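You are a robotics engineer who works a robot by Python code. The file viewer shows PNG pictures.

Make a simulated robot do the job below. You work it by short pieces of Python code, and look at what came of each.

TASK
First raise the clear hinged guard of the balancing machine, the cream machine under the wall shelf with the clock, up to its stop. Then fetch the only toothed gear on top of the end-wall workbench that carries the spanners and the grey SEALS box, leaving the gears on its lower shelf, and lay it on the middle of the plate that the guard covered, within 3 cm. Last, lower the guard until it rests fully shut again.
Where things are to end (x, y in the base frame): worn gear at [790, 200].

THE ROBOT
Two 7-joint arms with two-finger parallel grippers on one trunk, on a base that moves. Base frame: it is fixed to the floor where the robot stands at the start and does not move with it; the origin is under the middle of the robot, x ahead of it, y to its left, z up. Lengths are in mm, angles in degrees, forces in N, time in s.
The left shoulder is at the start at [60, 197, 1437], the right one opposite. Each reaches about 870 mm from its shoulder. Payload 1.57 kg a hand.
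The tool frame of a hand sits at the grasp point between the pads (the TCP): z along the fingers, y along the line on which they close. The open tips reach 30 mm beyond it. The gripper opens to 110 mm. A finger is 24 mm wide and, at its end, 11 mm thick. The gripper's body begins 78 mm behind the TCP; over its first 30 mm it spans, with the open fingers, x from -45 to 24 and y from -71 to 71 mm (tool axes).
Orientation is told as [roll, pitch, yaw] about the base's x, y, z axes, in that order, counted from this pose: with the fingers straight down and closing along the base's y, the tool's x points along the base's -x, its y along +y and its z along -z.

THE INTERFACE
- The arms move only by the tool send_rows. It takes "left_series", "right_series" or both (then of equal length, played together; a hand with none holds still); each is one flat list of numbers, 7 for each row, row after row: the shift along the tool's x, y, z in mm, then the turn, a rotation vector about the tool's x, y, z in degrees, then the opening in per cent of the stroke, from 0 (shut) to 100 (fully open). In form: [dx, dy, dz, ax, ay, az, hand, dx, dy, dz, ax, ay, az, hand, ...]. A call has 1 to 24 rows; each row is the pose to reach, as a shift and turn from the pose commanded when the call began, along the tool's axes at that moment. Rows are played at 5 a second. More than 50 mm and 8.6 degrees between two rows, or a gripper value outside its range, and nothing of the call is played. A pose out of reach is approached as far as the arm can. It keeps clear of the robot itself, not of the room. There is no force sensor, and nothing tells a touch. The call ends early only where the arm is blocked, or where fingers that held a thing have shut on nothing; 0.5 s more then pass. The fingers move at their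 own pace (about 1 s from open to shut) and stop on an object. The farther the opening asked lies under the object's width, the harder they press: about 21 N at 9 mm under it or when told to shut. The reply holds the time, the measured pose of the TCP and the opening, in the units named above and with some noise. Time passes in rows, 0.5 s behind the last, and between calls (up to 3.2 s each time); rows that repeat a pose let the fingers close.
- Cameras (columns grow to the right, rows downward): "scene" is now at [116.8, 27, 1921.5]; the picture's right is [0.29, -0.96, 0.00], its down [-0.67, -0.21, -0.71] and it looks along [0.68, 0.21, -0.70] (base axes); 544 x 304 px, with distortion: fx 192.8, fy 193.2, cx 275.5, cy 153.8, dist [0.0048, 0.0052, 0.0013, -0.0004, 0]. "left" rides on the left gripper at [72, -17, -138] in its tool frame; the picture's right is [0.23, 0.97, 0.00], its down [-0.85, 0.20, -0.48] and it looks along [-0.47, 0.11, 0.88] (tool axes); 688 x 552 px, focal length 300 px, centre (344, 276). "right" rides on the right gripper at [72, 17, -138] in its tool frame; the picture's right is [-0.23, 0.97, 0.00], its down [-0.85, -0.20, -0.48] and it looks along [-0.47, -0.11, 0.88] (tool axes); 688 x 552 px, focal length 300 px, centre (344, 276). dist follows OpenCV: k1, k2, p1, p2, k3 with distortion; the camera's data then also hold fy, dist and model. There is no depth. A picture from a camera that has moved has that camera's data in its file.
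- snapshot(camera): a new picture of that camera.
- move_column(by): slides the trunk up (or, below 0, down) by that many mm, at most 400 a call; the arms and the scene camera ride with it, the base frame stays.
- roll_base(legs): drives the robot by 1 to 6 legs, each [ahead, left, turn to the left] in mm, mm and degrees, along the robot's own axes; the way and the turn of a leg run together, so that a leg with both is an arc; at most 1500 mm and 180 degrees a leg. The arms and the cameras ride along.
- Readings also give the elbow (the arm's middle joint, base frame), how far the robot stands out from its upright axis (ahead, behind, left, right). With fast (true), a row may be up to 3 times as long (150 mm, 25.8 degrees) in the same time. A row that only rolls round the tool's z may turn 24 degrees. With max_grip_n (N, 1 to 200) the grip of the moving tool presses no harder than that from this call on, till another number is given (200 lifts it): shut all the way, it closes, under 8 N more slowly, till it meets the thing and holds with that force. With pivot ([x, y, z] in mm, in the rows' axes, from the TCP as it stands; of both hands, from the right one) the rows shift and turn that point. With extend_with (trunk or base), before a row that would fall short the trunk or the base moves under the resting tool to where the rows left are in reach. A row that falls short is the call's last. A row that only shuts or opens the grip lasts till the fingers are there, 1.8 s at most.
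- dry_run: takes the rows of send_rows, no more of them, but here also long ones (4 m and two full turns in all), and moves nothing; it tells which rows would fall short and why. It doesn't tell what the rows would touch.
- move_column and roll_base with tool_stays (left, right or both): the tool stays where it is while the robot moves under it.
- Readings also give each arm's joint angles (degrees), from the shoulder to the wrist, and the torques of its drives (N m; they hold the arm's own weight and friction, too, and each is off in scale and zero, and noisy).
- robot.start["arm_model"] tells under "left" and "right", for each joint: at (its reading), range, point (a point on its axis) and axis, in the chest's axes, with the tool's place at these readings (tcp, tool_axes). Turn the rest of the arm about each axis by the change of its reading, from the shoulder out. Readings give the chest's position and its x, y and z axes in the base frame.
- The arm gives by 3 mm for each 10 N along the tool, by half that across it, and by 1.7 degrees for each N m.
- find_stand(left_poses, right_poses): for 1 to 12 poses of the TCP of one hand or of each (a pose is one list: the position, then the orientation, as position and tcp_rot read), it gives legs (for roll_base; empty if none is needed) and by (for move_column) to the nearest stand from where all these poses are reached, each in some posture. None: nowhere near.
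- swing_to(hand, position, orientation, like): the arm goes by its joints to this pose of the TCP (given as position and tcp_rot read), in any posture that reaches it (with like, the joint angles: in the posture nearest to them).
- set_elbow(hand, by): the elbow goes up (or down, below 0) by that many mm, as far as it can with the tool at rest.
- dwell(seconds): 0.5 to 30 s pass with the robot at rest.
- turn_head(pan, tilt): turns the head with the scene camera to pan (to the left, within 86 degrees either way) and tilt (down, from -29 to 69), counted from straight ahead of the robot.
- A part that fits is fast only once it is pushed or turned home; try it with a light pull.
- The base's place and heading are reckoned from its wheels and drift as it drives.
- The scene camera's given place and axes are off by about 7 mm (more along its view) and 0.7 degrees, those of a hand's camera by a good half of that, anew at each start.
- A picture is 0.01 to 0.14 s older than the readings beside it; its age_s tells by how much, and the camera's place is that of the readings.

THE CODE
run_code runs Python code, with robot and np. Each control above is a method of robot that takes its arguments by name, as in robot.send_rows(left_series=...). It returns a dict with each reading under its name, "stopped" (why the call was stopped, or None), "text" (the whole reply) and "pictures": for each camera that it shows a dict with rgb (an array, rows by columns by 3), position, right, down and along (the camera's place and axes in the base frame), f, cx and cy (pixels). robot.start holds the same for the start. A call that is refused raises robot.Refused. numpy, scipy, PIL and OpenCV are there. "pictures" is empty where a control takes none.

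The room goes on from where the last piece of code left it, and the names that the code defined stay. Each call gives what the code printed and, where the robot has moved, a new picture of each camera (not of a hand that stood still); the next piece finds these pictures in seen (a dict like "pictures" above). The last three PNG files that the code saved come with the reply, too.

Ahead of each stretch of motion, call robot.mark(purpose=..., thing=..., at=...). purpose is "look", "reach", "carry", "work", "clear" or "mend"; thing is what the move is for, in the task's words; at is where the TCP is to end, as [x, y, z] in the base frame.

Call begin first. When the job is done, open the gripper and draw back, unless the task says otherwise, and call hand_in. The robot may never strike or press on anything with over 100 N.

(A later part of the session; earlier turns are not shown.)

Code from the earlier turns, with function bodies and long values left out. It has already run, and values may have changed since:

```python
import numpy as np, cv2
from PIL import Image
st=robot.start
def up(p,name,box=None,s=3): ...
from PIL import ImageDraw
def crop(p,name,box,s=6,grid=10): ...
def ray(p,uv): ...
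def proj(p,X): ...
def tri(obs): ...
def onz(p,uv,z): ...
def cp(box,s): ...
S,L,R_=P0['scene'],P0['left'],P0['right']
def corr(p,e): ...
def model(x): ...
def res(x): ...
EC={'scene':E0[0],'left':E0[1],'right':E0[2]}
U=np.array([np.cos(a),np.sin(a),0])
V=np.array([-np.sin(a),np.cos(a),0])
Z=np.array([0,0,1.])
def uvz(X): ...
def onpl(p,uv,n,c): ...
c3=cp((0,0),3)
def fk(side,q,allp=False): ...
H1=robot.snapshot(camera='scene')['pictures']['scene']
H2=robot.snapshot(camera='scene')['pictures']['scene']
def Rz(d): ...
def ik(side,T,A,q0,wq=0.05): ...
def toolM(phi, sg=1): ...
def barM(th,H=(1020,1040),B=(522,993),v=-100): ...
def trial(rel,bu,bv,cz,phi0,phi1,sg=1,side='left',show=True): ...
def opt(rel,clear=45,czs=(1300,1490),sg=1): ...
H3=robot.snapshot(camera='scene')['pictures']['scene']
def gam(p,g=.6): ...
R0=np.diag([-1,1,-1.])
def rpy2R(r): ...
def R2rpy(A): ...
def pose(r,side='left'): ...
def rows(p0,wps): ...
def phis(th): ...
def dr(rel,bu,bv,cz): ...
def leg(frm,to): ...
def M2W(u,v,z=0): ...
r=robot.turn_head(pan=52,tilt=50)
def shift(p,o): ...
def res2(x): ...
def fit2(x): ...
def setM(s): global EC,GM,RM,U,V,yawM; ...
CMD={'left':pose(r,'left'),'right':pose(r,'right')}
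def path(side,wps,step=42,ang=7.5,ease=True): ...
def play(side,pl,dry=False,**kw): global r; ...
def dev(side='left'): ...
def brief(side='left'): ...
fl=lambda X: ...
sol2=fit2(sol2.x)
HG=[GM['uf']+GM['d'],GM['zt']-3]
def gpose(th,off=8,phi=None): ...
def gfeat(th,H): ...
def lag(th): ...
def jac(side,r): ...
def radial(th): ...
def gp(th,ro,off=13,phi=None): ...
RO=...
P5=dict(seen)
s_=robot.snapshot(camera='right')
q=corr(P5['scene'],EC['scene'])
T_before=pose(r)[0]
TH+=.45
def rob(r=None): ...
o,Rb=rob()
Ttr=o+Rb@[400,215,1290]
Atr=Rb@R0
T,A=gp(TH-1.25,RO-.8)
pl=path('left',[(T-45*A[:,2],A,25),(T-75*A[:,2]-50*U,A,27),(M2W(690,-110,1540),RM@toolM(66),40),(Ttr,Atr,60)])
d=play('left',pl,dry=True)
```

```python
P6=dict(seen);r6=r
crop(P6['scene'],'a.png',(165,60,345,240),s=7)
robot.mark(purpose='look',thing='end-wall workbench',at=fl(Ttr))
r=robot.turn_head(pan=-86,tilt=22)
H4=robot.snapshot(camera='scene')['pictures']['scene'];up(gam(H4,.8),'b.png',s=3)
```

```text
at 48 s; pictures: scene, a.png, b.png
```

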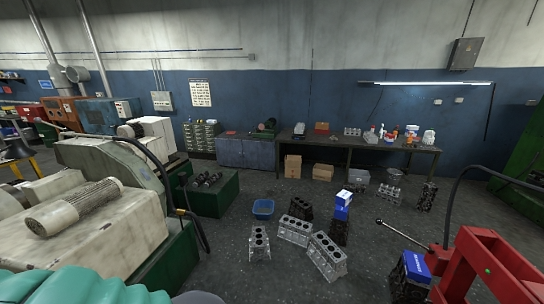

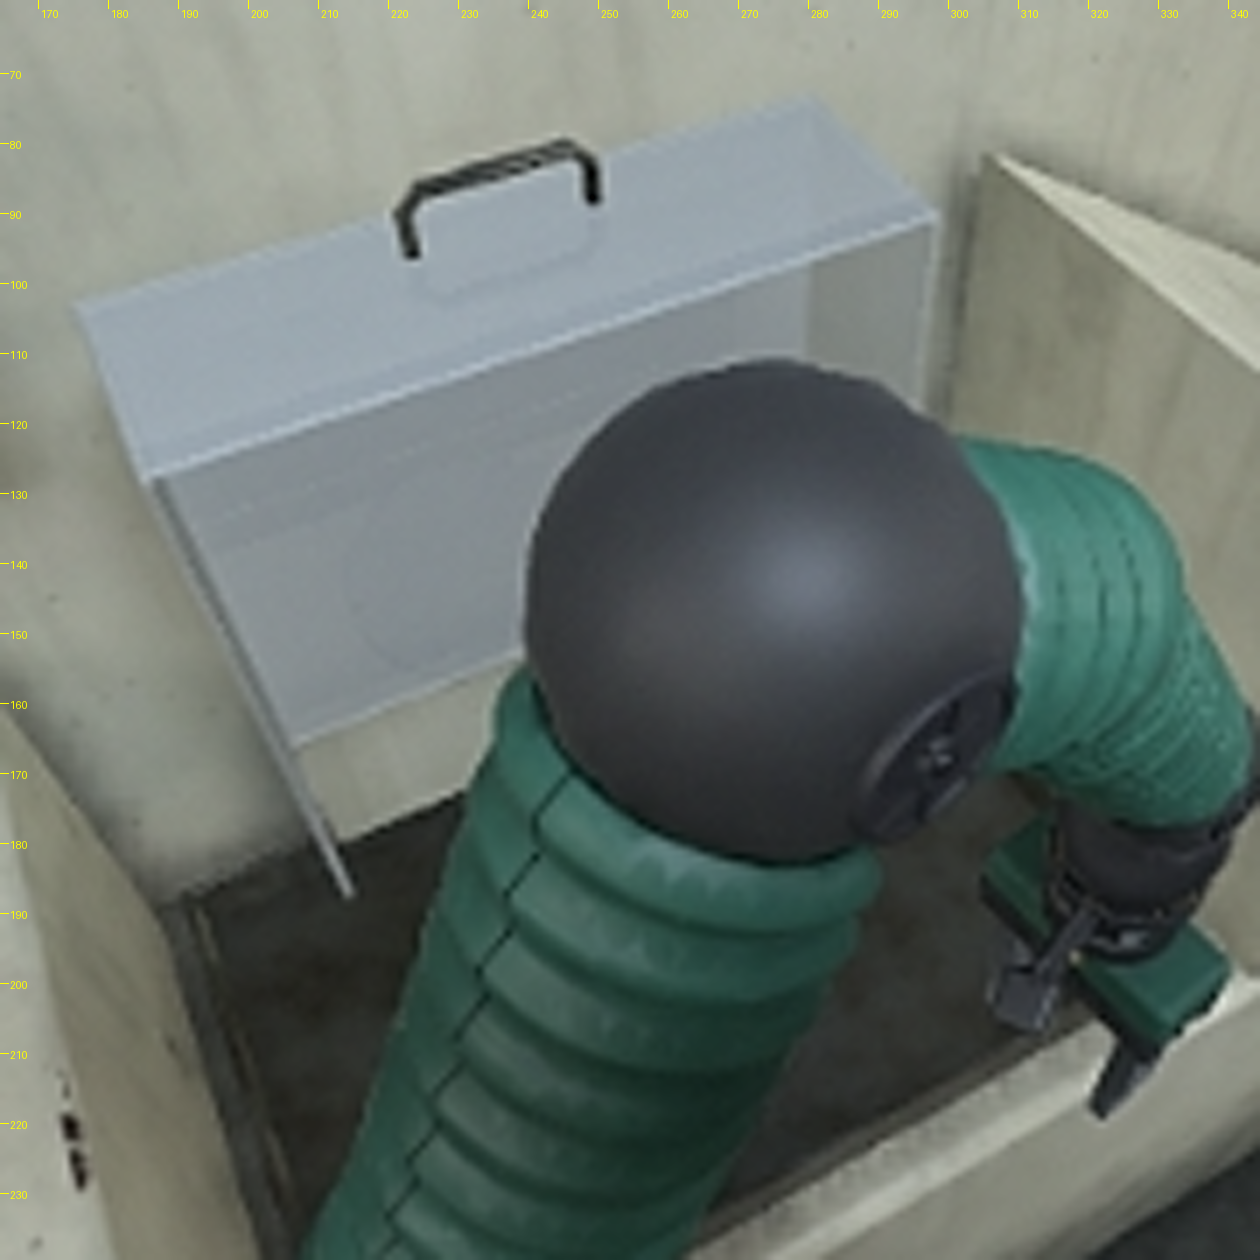

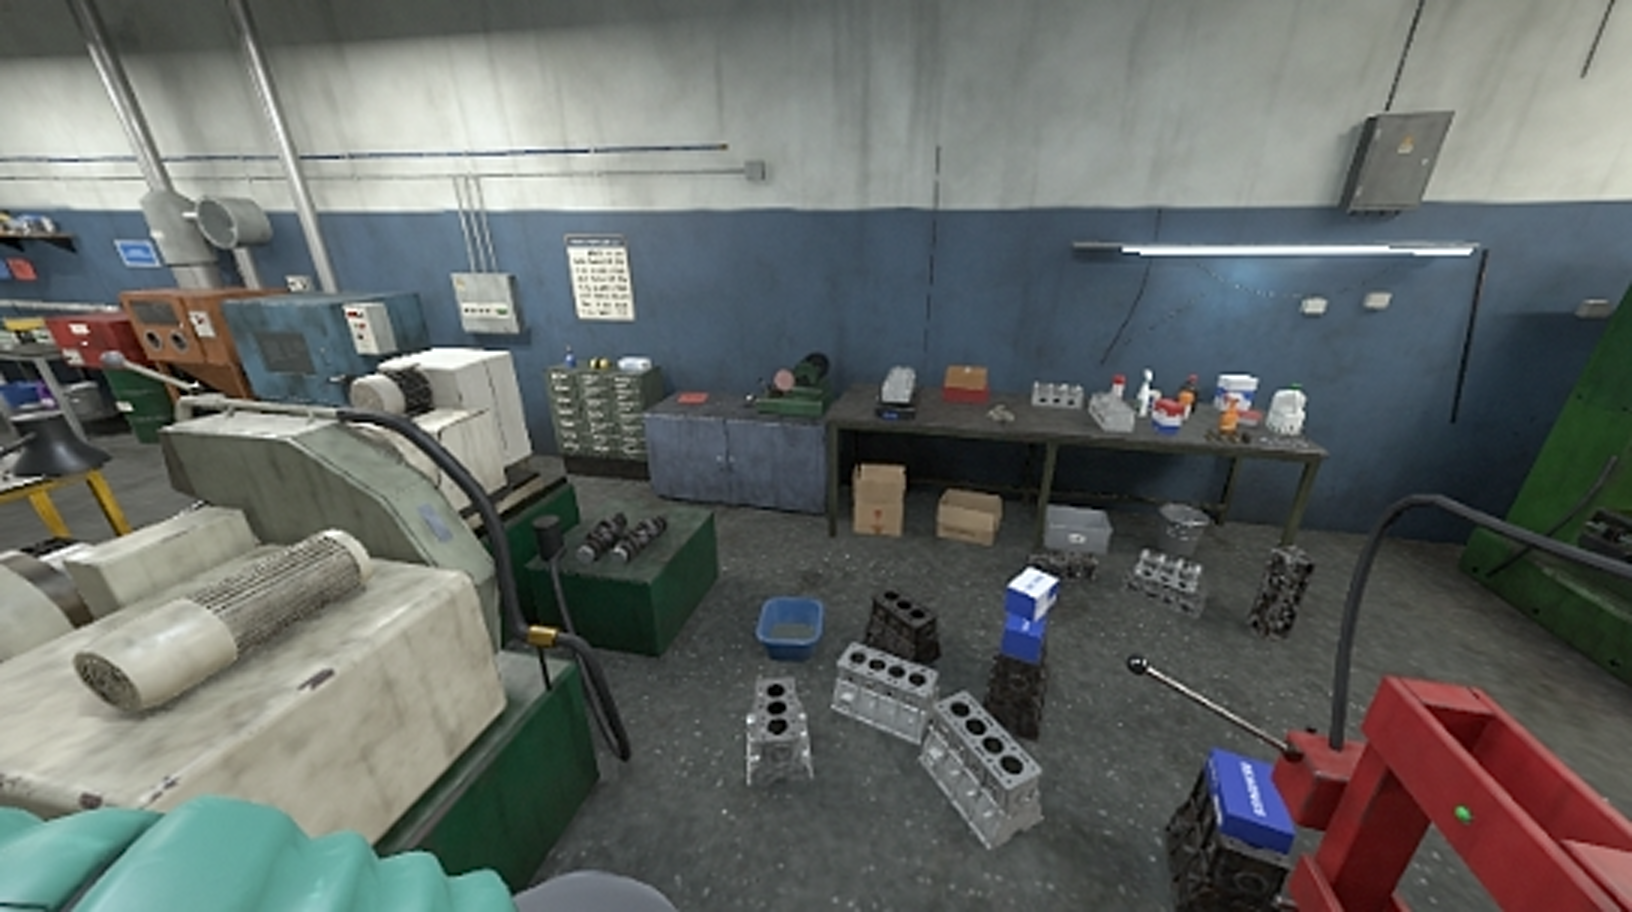

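```python
crop(gam(H2,.8),'a.png',(40,85,180,185),s=9)
crop(gam(H1,.8),'b.png',(225,75,385,165),s=8)
def topview(pics,ur,vr,res=10,z=0):
    us=np.arange(ur[1],ur[0],-res);vs=np.arange(vr[1],vr[0],-res)
    VV,UU=np.meshgrid(vs,us);X=UU[...,None]*U+VV[...,None]*V+Z*z
    out=np.zeros(X.shape,np.uint8)
    for p in pics:
        D=X-p['position'];zc=D@p['along'];x=(D@p['right'])/zc;y=(D@p['down'])/zc
        ok=(zc>50)&(np.abs(x)<1.6)&(np.abs(y)<1.2)
        if 'dist' in p:
            k1,k2,p1,p2,k3=p['dist'];r2=x*x+y*y;f=1+k1*r2+k2*r2*r2
            x,y=x*f+2*p1*x*y+p2*(r2+2*x*x),y*f+p1*(r2+2*y*y)+2*p2*x*y
        mx=(p['f']*x+p['cx']).astype(np.float32);my=(p.get('fy',p['f'])*y+p['cy']).astype(np.float32)
        h,w=p['rgb'].shape[:2];ok&=(mx>=0)&(mx<w-1)&(my>=0)&(my<h-1)
        im=cv2.remap(gam(p,.7),np.where(ok,mx,0),np.where(ok,my,0),cv2.INTER_LINEAR);out[ok]=im[ok]
    im=Image.fromarray(out);d=ImageDraw.Draw(im,'RGBA')
    px=lambda u,v:((vr[1]-v)/res,(ur[1]-u)/res)
    for u in range(int(np.ceil(ur[0]/500))*500,ur[1],500):d.line([px(u,vr[0]),px(u,vr[1])],fill=(255,255,0,50));d.text((2,px(u,0)[1]),'u%d'%u,fill=(255,255,0))
    for v in range(int(np.ceil(vr[0]/500))*500,vr[1],500):d.line([px(ur[0],v),px(ur[1],v)],fill=(255,255,0,50));d.text((px(0,v)[0],2),'v%d'%v,fill=(255,255,0))
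    return im,d,px
o0=sol2.x[38:41]
H1c,H2c,H3c=[shift(corr(h,EC['scene']),o0) for h in(H1,H2,H3)];H4c=corr(H4,EC['scene'])
im,d,px=topview([H1c,H2c,H3c,H4c],(-5500,1500),(-4000,7000),res=7);im.save('c.png')
```

```text
code28:14: RuntimeWarning: overflow encountered in cast
  mx=(p['f']*x+p['cx']).astype(np.float32);my=(p.get('fy',p['f'])*y+p['cy']).astype(np.float32)
at 48 s; pictures: a.png, b.png, c.png
```

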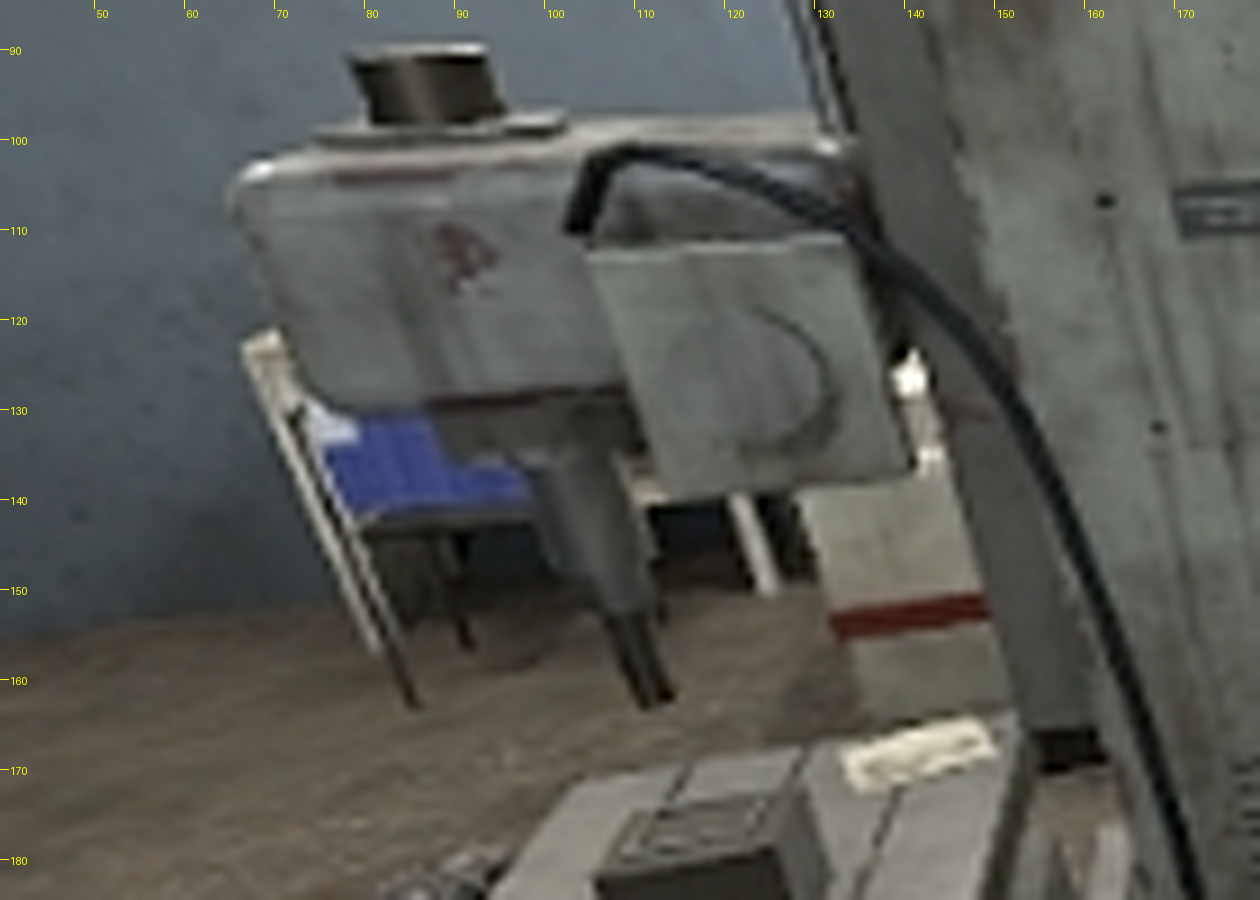

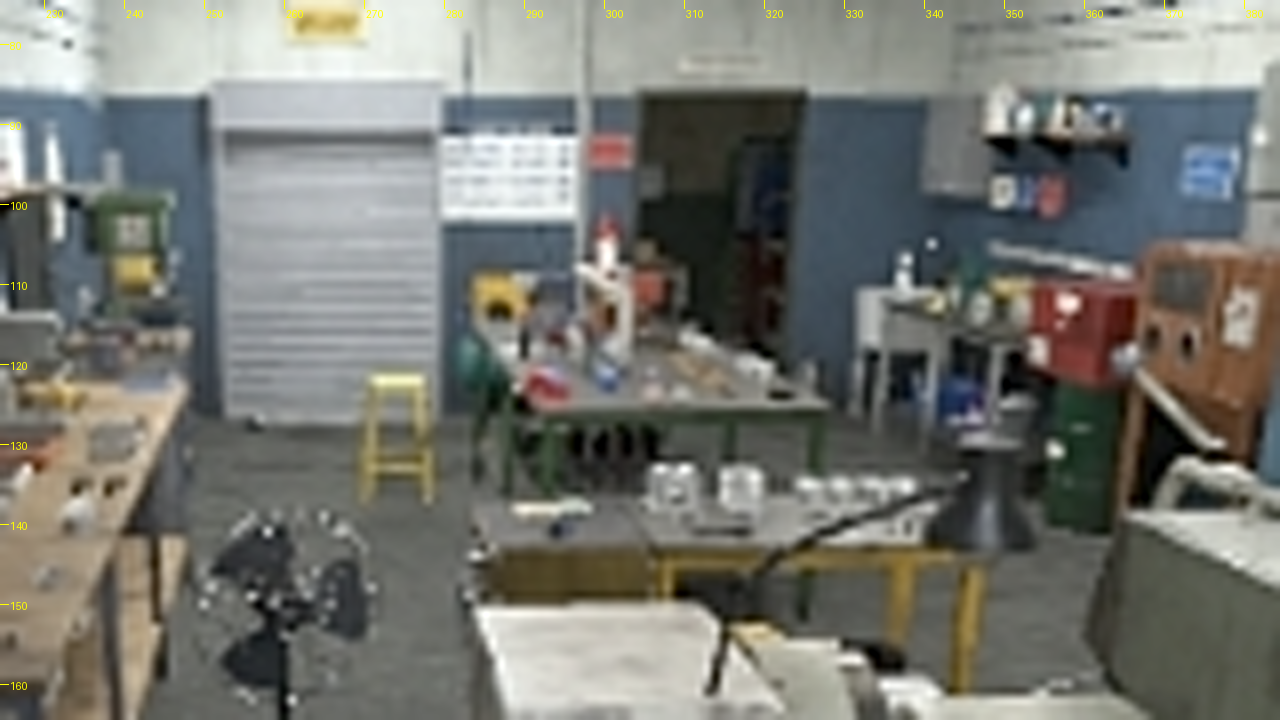

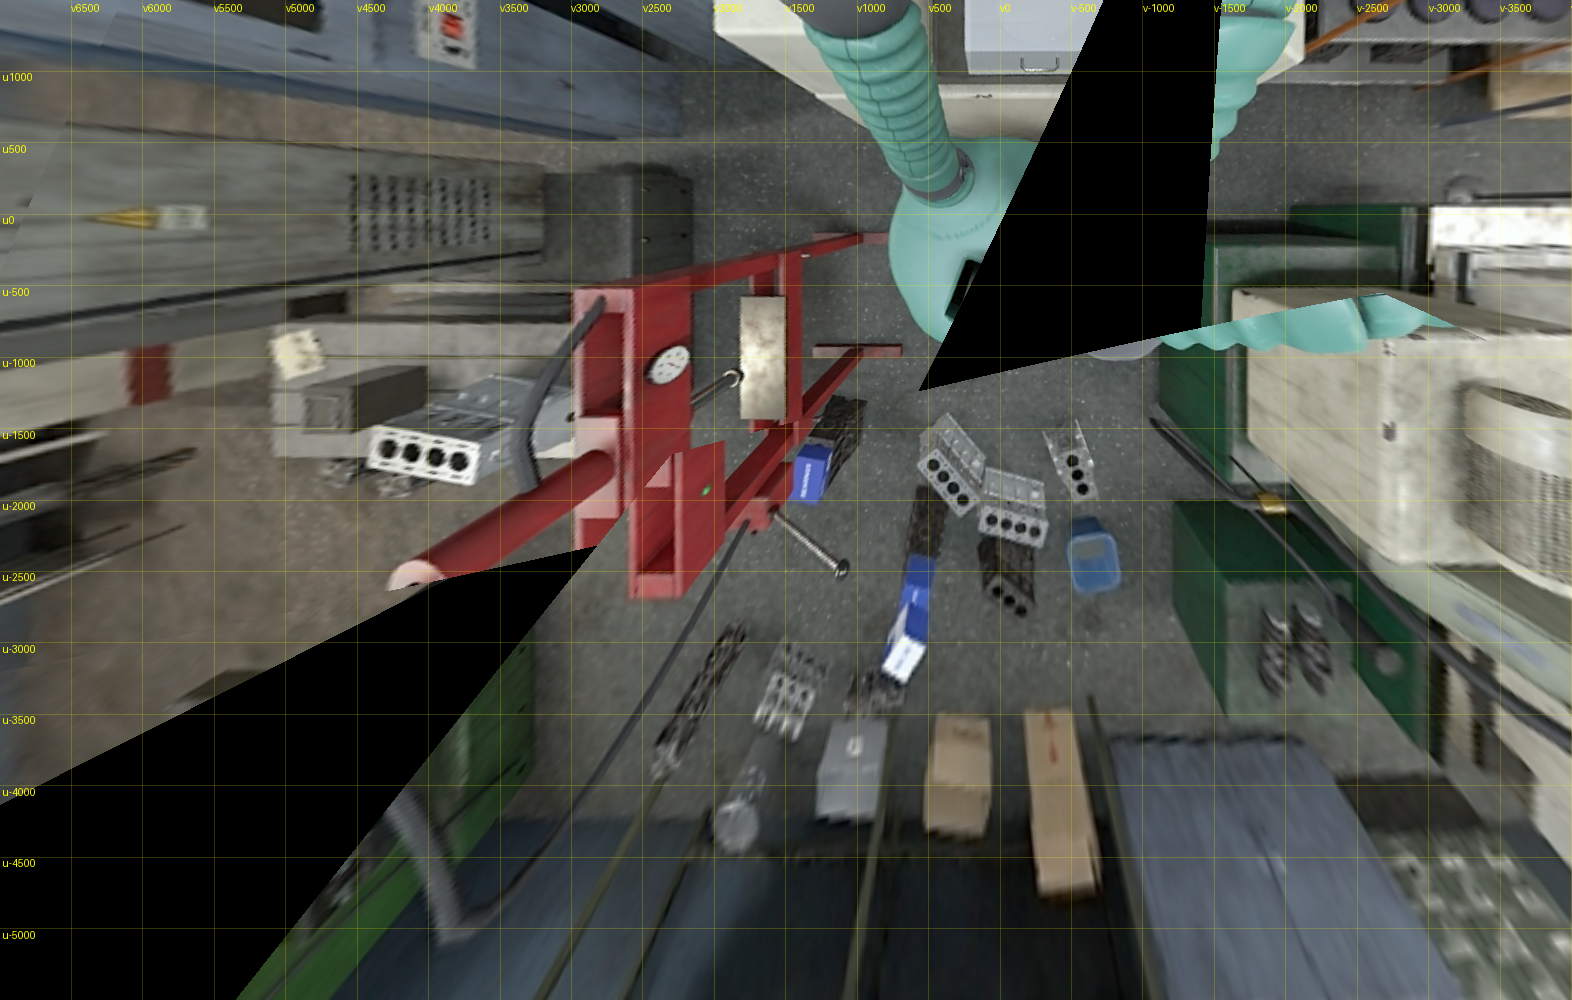

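```python
crop(gam(H3,.7),'a.png',(140,80,310,230),s=8)
for n,q,z in [('foot1 far',(638,520),40),('foot1 side',(680,645),30),('post1',(645,606),40),('post1 out',(661,599),40),('mill base',(668,342),0),('mill base',(540,385),0),('cab',(727,313),0)]:
    print(n,uvz(onz(H3c,c3(*q),z)))
for v in (900,930,960):print('press top',uvz(onpl(H3c,c3(484,334),V,v)),uvz(onpl(H2c,c3(470,722),V,v)),uvz(onpl(H4c,c3(1385,677),V,v)))
# chest rim: silhouettes
def torob(X,rr):
    C=np.array(rr['chest axes']).T;return C.T@(X-rr['chest position'])
for dz in(-100,-150,-200,-250,-300):
    z=1436+dz
    print(dz,'R',[torob(onz(corr(R_,EC['right']),q,z),st)[:2].round() for q in [(183,0),(240,19),(320,30),(400,16),(440,0)]])
    print('    S',[torob(onz(corr(H3,EC['scene']),c3(*q),z),st)[:2].round() for q in [(435,908),(500,790),(600,690),(700,642),(935,695),(990,790),(1030,905)]])
```

```text
foot1 far [-123.4 1278.1   40. ]
foot1 side [-121.3  777.9   30. ]
post1 [-187.1  949.1   40. ]
post1 out [-132.2  949.7   40. ]
mill base [ 243.3 2164.     0. ]
mill base [-339.  2147.1    0. ]
cab [ 558.  2233.2    0. ]
press top [-128.   900.  1271.3] [-128.9  900.  1272.5] [-941.3  900.  1274.8]
press top [-135.   930.  1248.6] [-136.4  930.  1247.2] [-980.3  930.  1246. ]
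press top [-141.9  960.  1226. ] [-144.  960. 1222.] [-1019.3   960.   1217.2]
-100 R [array([ 145., -232.]), array([ 176., -175.]), array([207., -86.]), array([216.,   9.]), array([213.,  56.])]
    S [array([-266.,   79.]), array([-236.,  155.]), array([-163.,  230.]), array([-72., 268.]), array([150., 201.]), array([183., 121.]), array([195.,  42.])]
-150 R [array([ 128., -249.]), array([ 162., -185.]), array([197., -86.]), array([207.,  19.]), array([203.,  71.])]
    S [array([-293.,   78.]), array([-260.,  161.]), array([-181.,  243.]), array([-81., 284.]), array([160., 211.]), array([195., 125.]), array([209.,  39.])]
-200 R [array([ 111., -266.]), array([ 149., -196.]), array([187., -87.]), array([198.,  29.]), array([194.,  86.])]
    S [array([-320.,   78.]), array([-284.,  168.]), array([-198.,  256.]), array([-91., 301.]), array([169., 222.]), array([208., 128.]), array([223.,  35.])]
-250 R [array([  94., -283.]), array([ 135., -206.]), array([177., -88.]), array([189.,  38.]), array([185., 101.])]
    S [array([-347.,   77.]), array([-309.,  174.]), array([-216.,  269.]), array([-101.,  317.]), array([179., 232.]), array([221., 131.]), array([236.,  32.])]
-300 R [array([  77., -299.]), array([ 122., -217.]), array([167., -89.]), array([180.,  48.]), array([175., 115.])]
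    S [array([-374.,   77.]), array([-333.,  180.]), array([-234.,  282.]), array([-110.,  333.]), array([189., 242.]), array([233., 135.]), array([250.,  28.])]
at 48 s; pictures: a.png
```

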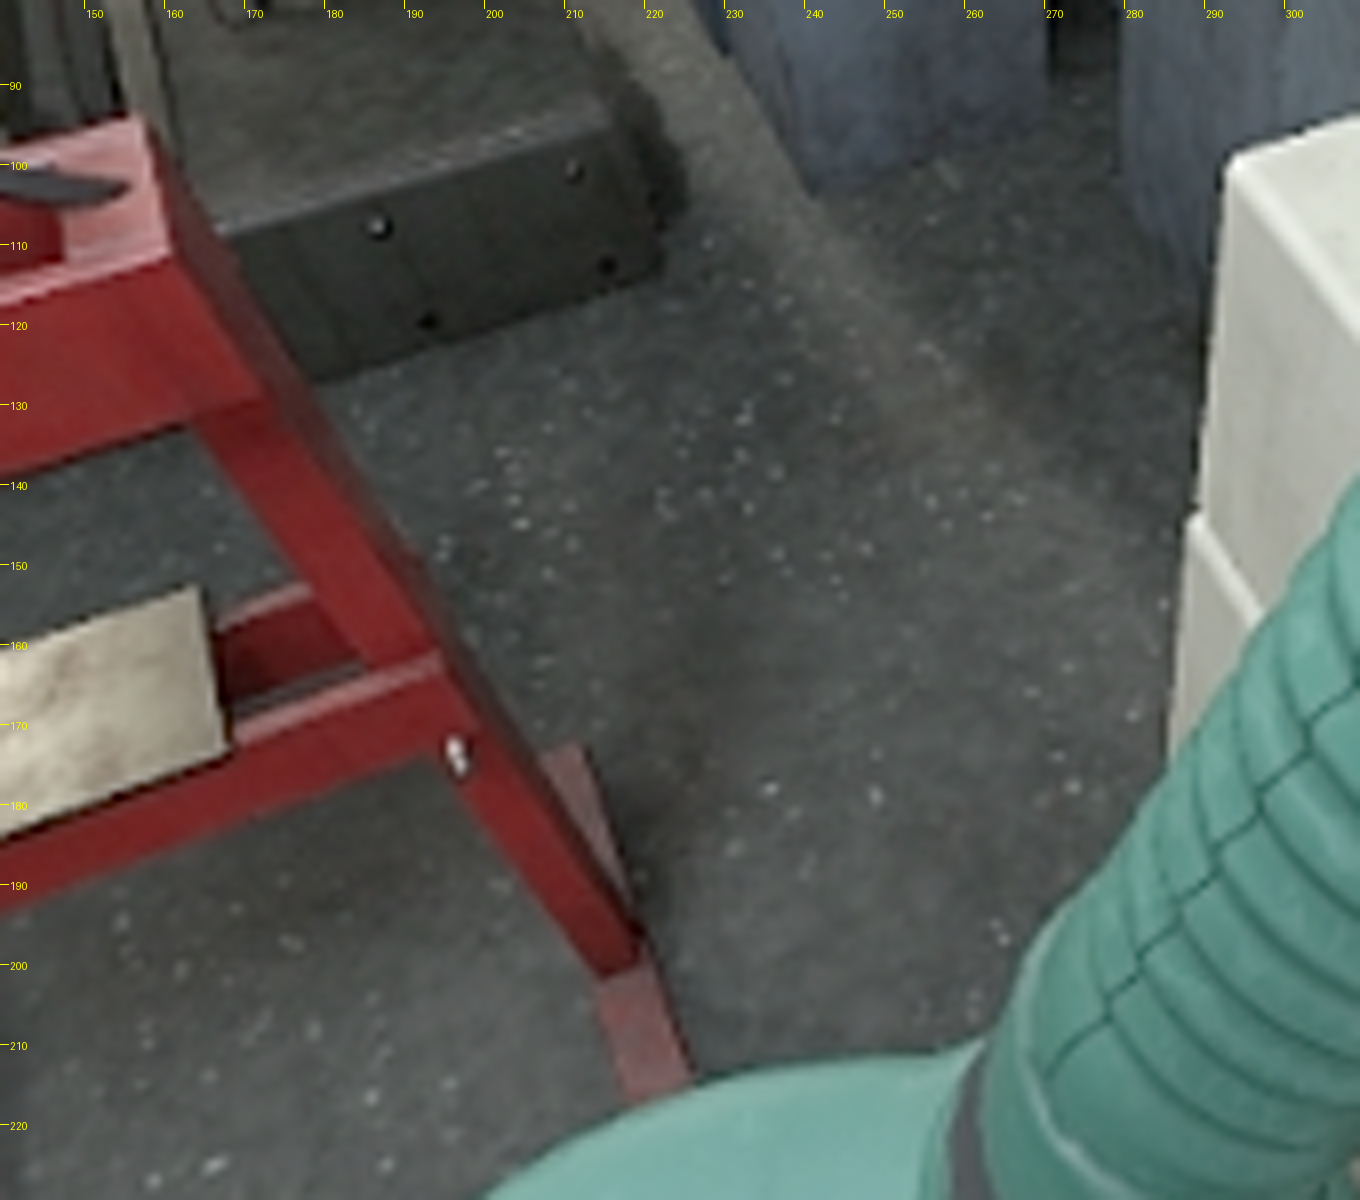

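```python
from matplotlib.path import Path as MPath
```

```text
Traceback (most recent call last):
  File "code30", line 2, in <module>
    from matplotlib.path import Path as MPath
ModuleNotFoundError: No module named 'matplotlib'
at 48 s; pictures: none, as the robot has not moved
```

```python
def box(u0,u1,v0,v1):return np.array([[u0,v0],[u1,v0],[u1,v1],[u0,v1]],np.float32)
OBS={'machine':box(500,1200,-1070,800),'foot1':box(-215,-118,690,1285),'foot2':box(-1000,-900,690,1285),'green':box(-1500,-140,-2800,-1110)}
def outline(hx=297,hy=247,n=14):
    t=np.linspace(-1,1,n);return np.vstack([np.c_[t*hx,np.full(n,s*hy)] for s in(-1,1)]+[np.c_[np.full(n,s*hx),t*hy] for s in(-1,1)])
def sweep(ws,n=25):
    out=[]
    for a_,b_ in zip(ws[:-1],ws[1:]):
        l=leg(a_,b_)
        for f in np.linspace(0,1,n):
            t=np.radians(l[2]*f);k=1 if abs(t)<1e-6 else np.sin(t/2)/(t/2)
            p=np.array(a_[:2])+k*f*Rz(a_[2]+l[2]*f/2)[:2,:2]@l[:2];out.append((*p,a_[2]+l[2]*f))
    return out
def clear(ws,obs=None,shape=None):
    obs=obs or OBS;shape=outline() if shape is None else shape;best={}
    for u,v,h in sweep(ws):
        P=shape@Rz(h)[:2,:2].T+[u,v]
        for k,o in obs.items():
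            d=min(-cv2.pointPolygonTest(o,(float(x),float(y)),True) for x,y in P)
            if k not in best or d<best[k][0]:best[k]=(round(d),round(u),round(v),round(h))
    return best
def here():
    x,y,h=r['robot x, y, heading'];m=uvz(np.array([x,y,0]));return (round(m[0],1),round(m[1],1),round((h-yawM+180)%360-180,2))
print(here())
for mid in[(0,150,-175),(-30,150,-175),(-60,150,-175)]:print(mid,clear([here(),mid,(188,330,90)]))
crop(gam(P6['left'],.7),'a.png',(455,100,675,300),s=6,grid=20)
crop(gam(P5['right'],.8),'b.png',(530,0,688,160),s=7,grid=20);
```

```text
(np.float64(153.8), np.float64(189.6), np.float64(-80.83))
(0, 150, -175) {'machine': (36, 93, 138, -124), 'foot1': (75, 31, 253, -211), 'foot2': (664, 0, 162, -179), 'green': (873, 64, 133, -140)}
(-30, 150, -175) {'machine': (45, 122, 328, -250), 'foot1': (59, 20, 270, -215), 'foot2': (637, -29, 163, -179), 'green': (864, 44, 127, -140)}
(-60, 150, -175) {'machine': (50, 117, 332, -250), 'foot1': (45, 2, 276, -215), 'foot2': (611, -58, 164, -179), 'green': (856, 25, 121, -140)}
at 48 s; pictures: a.png, b.png
```

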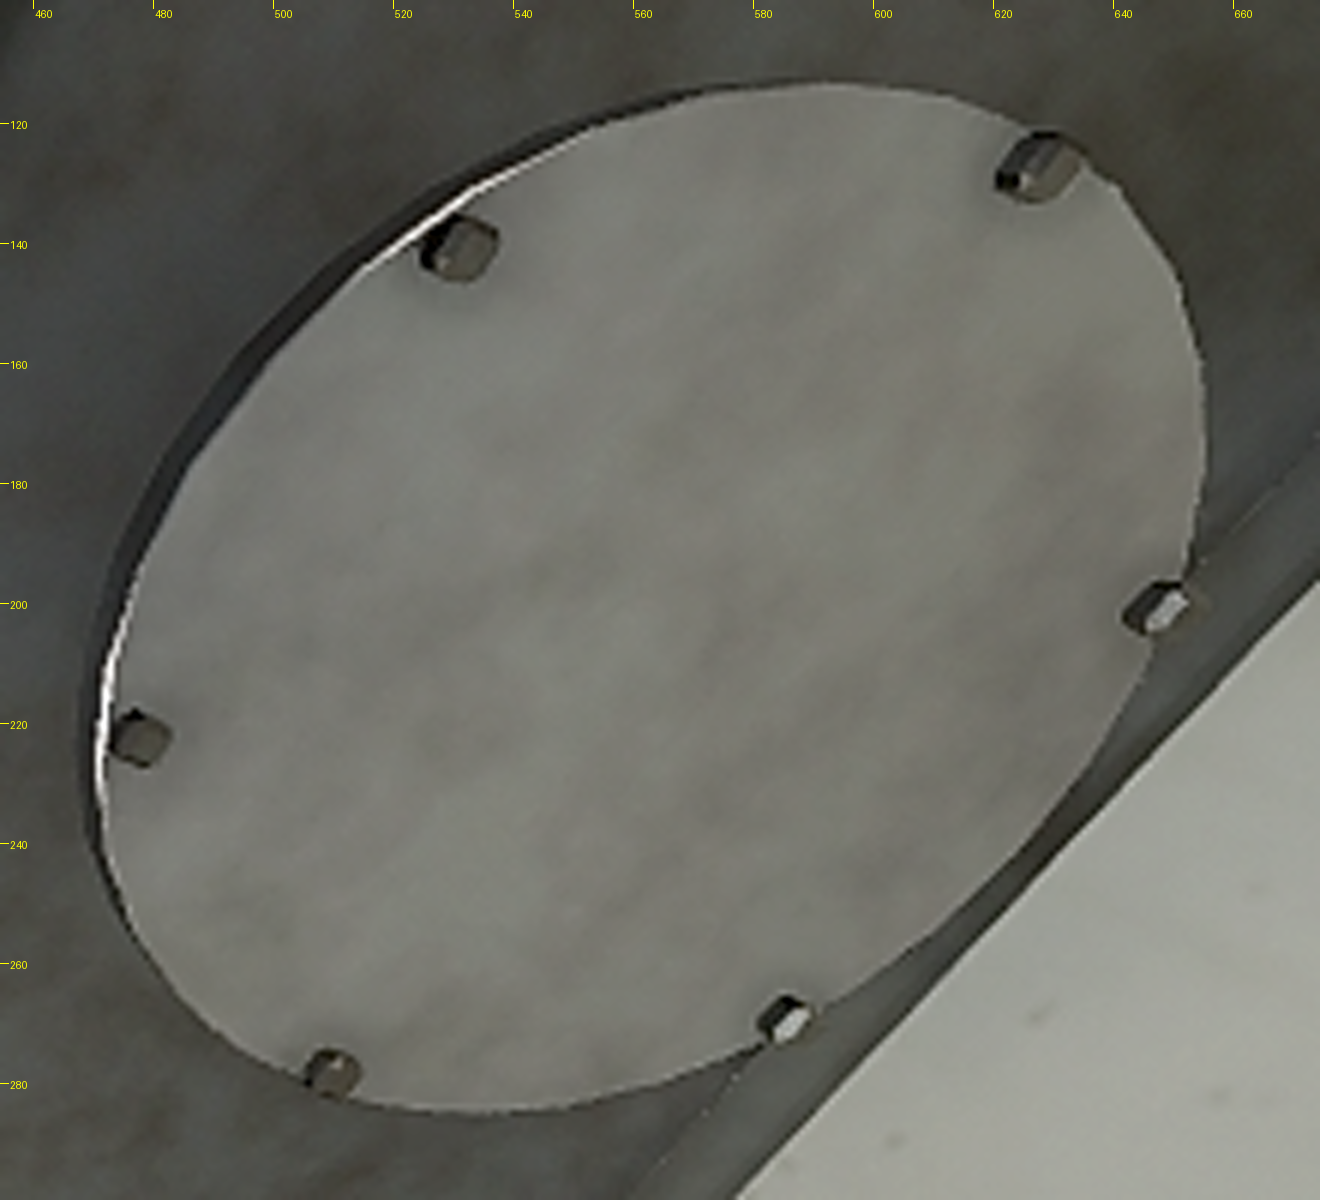

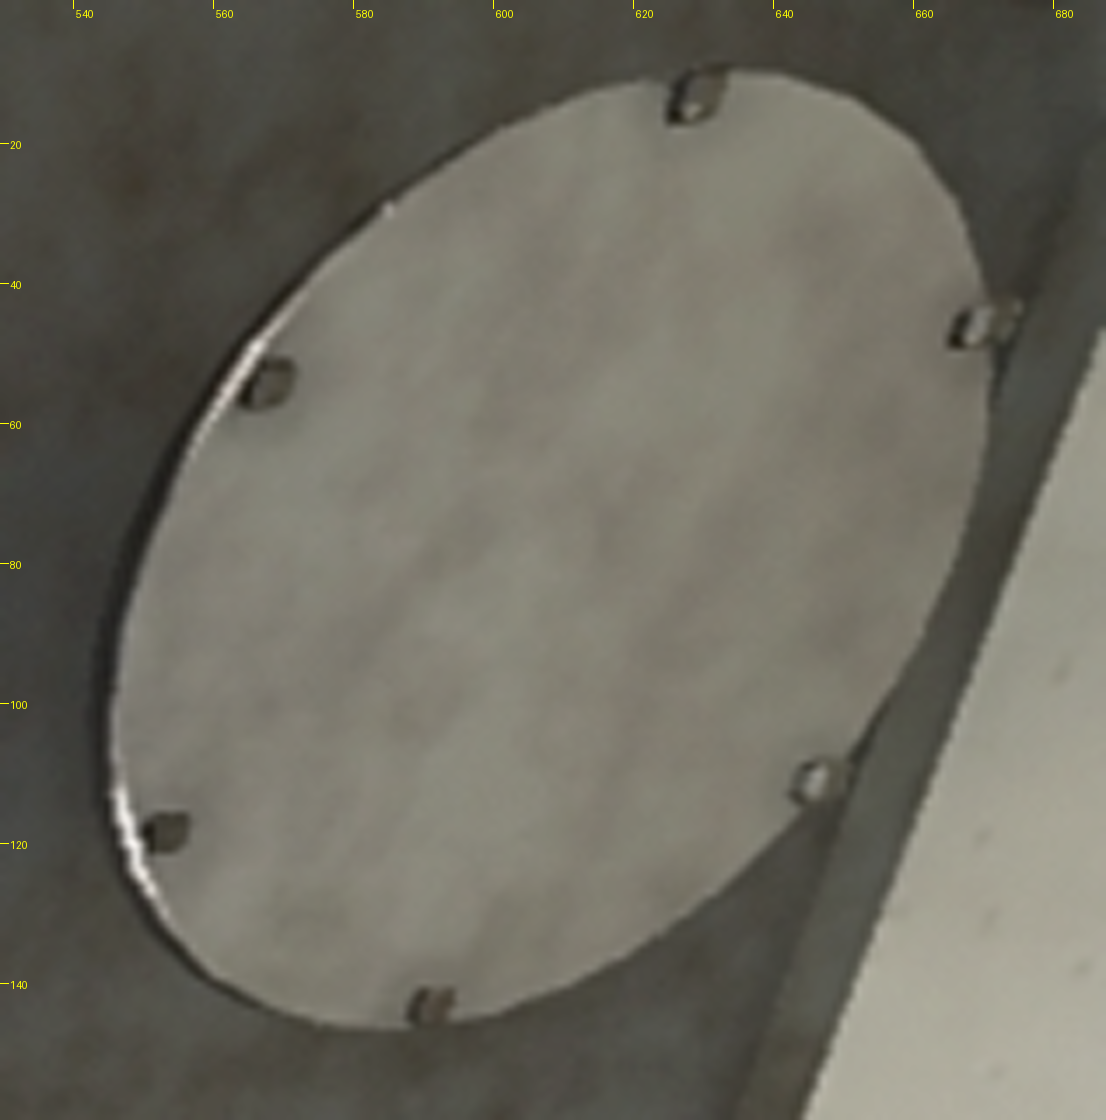

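```python
ca=cp((455,100),6);cb=cp((530,0),7);cc=cp((165,60),7)
ql=corr(P6['left'],EC['left']);qr=corr(P5['right'],EC['right']);qs=corr(P5['scene'],EC['scene'])
bl=[(460,248),(1040,167),(1164,607),(790,1020),(333,1074),(140,738)];br=[(269,383),(697,95),(986,323),(820,781),(432,1007),(165,832)];bs=[None,None,None,(810,812),(810,953),(659,1030)]
BOLT=[]
for a_,b_,c_ in zip(bl,br,bs):
    X,e=tri([(ql,ca(*a_)),(qr,cb(*b_))]+([(qs,cc(*c_))] if c_ else []));BOLT.append(uvz(X));print(uvz(X),e)
BOLT=np.array(BOLT);print(BOLT.mean(0),RM@BOLT.mean(0))
for ws in[[(-60,90,-175),(188,260,90)],[(-40,130,-150),(20,150,115),(188,330,90)],[(-20,150,-140),(20,170,100),(188,330,90)]]:print(ws,clear([here()]+ws))
```

```text
[679.8 -32.2 930. ] [0.4, 0.4]
[788.9  34.4 945.5] [0.4, 0.4]
[921.4 -32.1 931.9] [1.3, 1.3]
[ 659.3 -148.1 1202.3] [18.3, 19.8, 5.6]
[ 614.9 -170.4 1149.5] [13.4, 45.5, 58.1]
[ 822.4 -155.5  665.6] [53.2, 35.5, 87.2]
[747.8 -84.  970.8] [726.4 196.4 970.8]
[(-60, 90, -175), (188, 260, 90)] {'machine': (49, 118, 264, -250), 'foot1': (106, 15, 221, -219), 'foot2': (641, -58, 104, -179), 'green': (819, 27, 80, -144)}
[(-40, 130, -150), (20, 150, 115), (188, 330, 90)] {'machine': (55, 154, 190, -81), 'foot1': (86, 180, 324, 91), 'foot2': (641, -32, 142, -170), 'green': (854, 4, 122, -136)}
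[(-20, 150, -140), (20, 170, 100), (188, 330, 90)] {'machine': (55, 154, 190, -81), 'foot1': (86, 180, 324, 90), 'foot2': (643, -16, 163, -170), 'green': (877, -5, 146, -135)}
at 48 s; pictures: none, as the robot has not moved
```

```python
bs=[(659,1030),None,None,(680,750),(810,812),(810,953)];BOLT=[]
for a_,b_,c_ in zip(bl,br,bs):
    X,e=tri([(ql,ca(*a_)),(qr,cb(*b_))]+([(qs,cc(*c_))] if c_ else []));BOLT.append(uvz(X));print(uvz(X),e)
BOLT=np.array(BOLT);print(BOLT.mean(0),RM@BOLT.mean(0))
def drive(ws):
    global r
    w=[here()]+list(ws);lg=[leg(a_,b_) for a_,b_ in zip(w[:-1],w[1:])];print(lg)
    r=robot.roll_base(legs=lg);print('stopped',r['stopped'],'at',[float(x) for x in here()],'t',r['t'],r['stands out'])
    for s in('left','right'):CMD[s]=pose(r,s)
def snap(*cams): return {c:robot.snapshot(camera=c)['pictures'][c] for c in (cams or('scene','left','right'))}
robot.mark(purpose='reach',thing='worn gear on the end-wall workbench',at=fl(M2W(-1800,6500,950)))
drive([(-40,130,-150),(20,150,115),(188,330,90)])
r=robot.turn_head(pan=22,tilt=35)
P7=snap();up(gam(P7['scene'],.75),'a.png',s=3);up(gam(P7['left'],.7),'b.png',s=2);up(gam(P7['right'],.7),'c.png',s=2)
```

```text
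[684.  -32.2 925.1] [1.4, 1.3, 2.6]
[788.9  34.4 945.5] [0.4, 0.4]
[921.4 -32.1 931.9] [1.3, 1.3]
[ 926.8 -172.7  926.2] [0.7, 0.8, 0.0]
[ 807.1 -244.7  924.3] [0.5, 1.5, 1.2]
[ 685.2 -174.   922.7] [0.6, 1.5, 2.0]
[ 802.2 -103.5  929.3] [784.2 198.1 929.3]
[[145.7, -158.9, -69.17], [-57.6, -41.7, -95.0], [140.5, -204.6, -25.0]]
stopped None at [185.2, 333.7, 92.17] t 57.7 [443.0, 313.0, 305.0, 303.0]
at 60 s; pictures: scene, right, left, a.png, b.png, c.png
```

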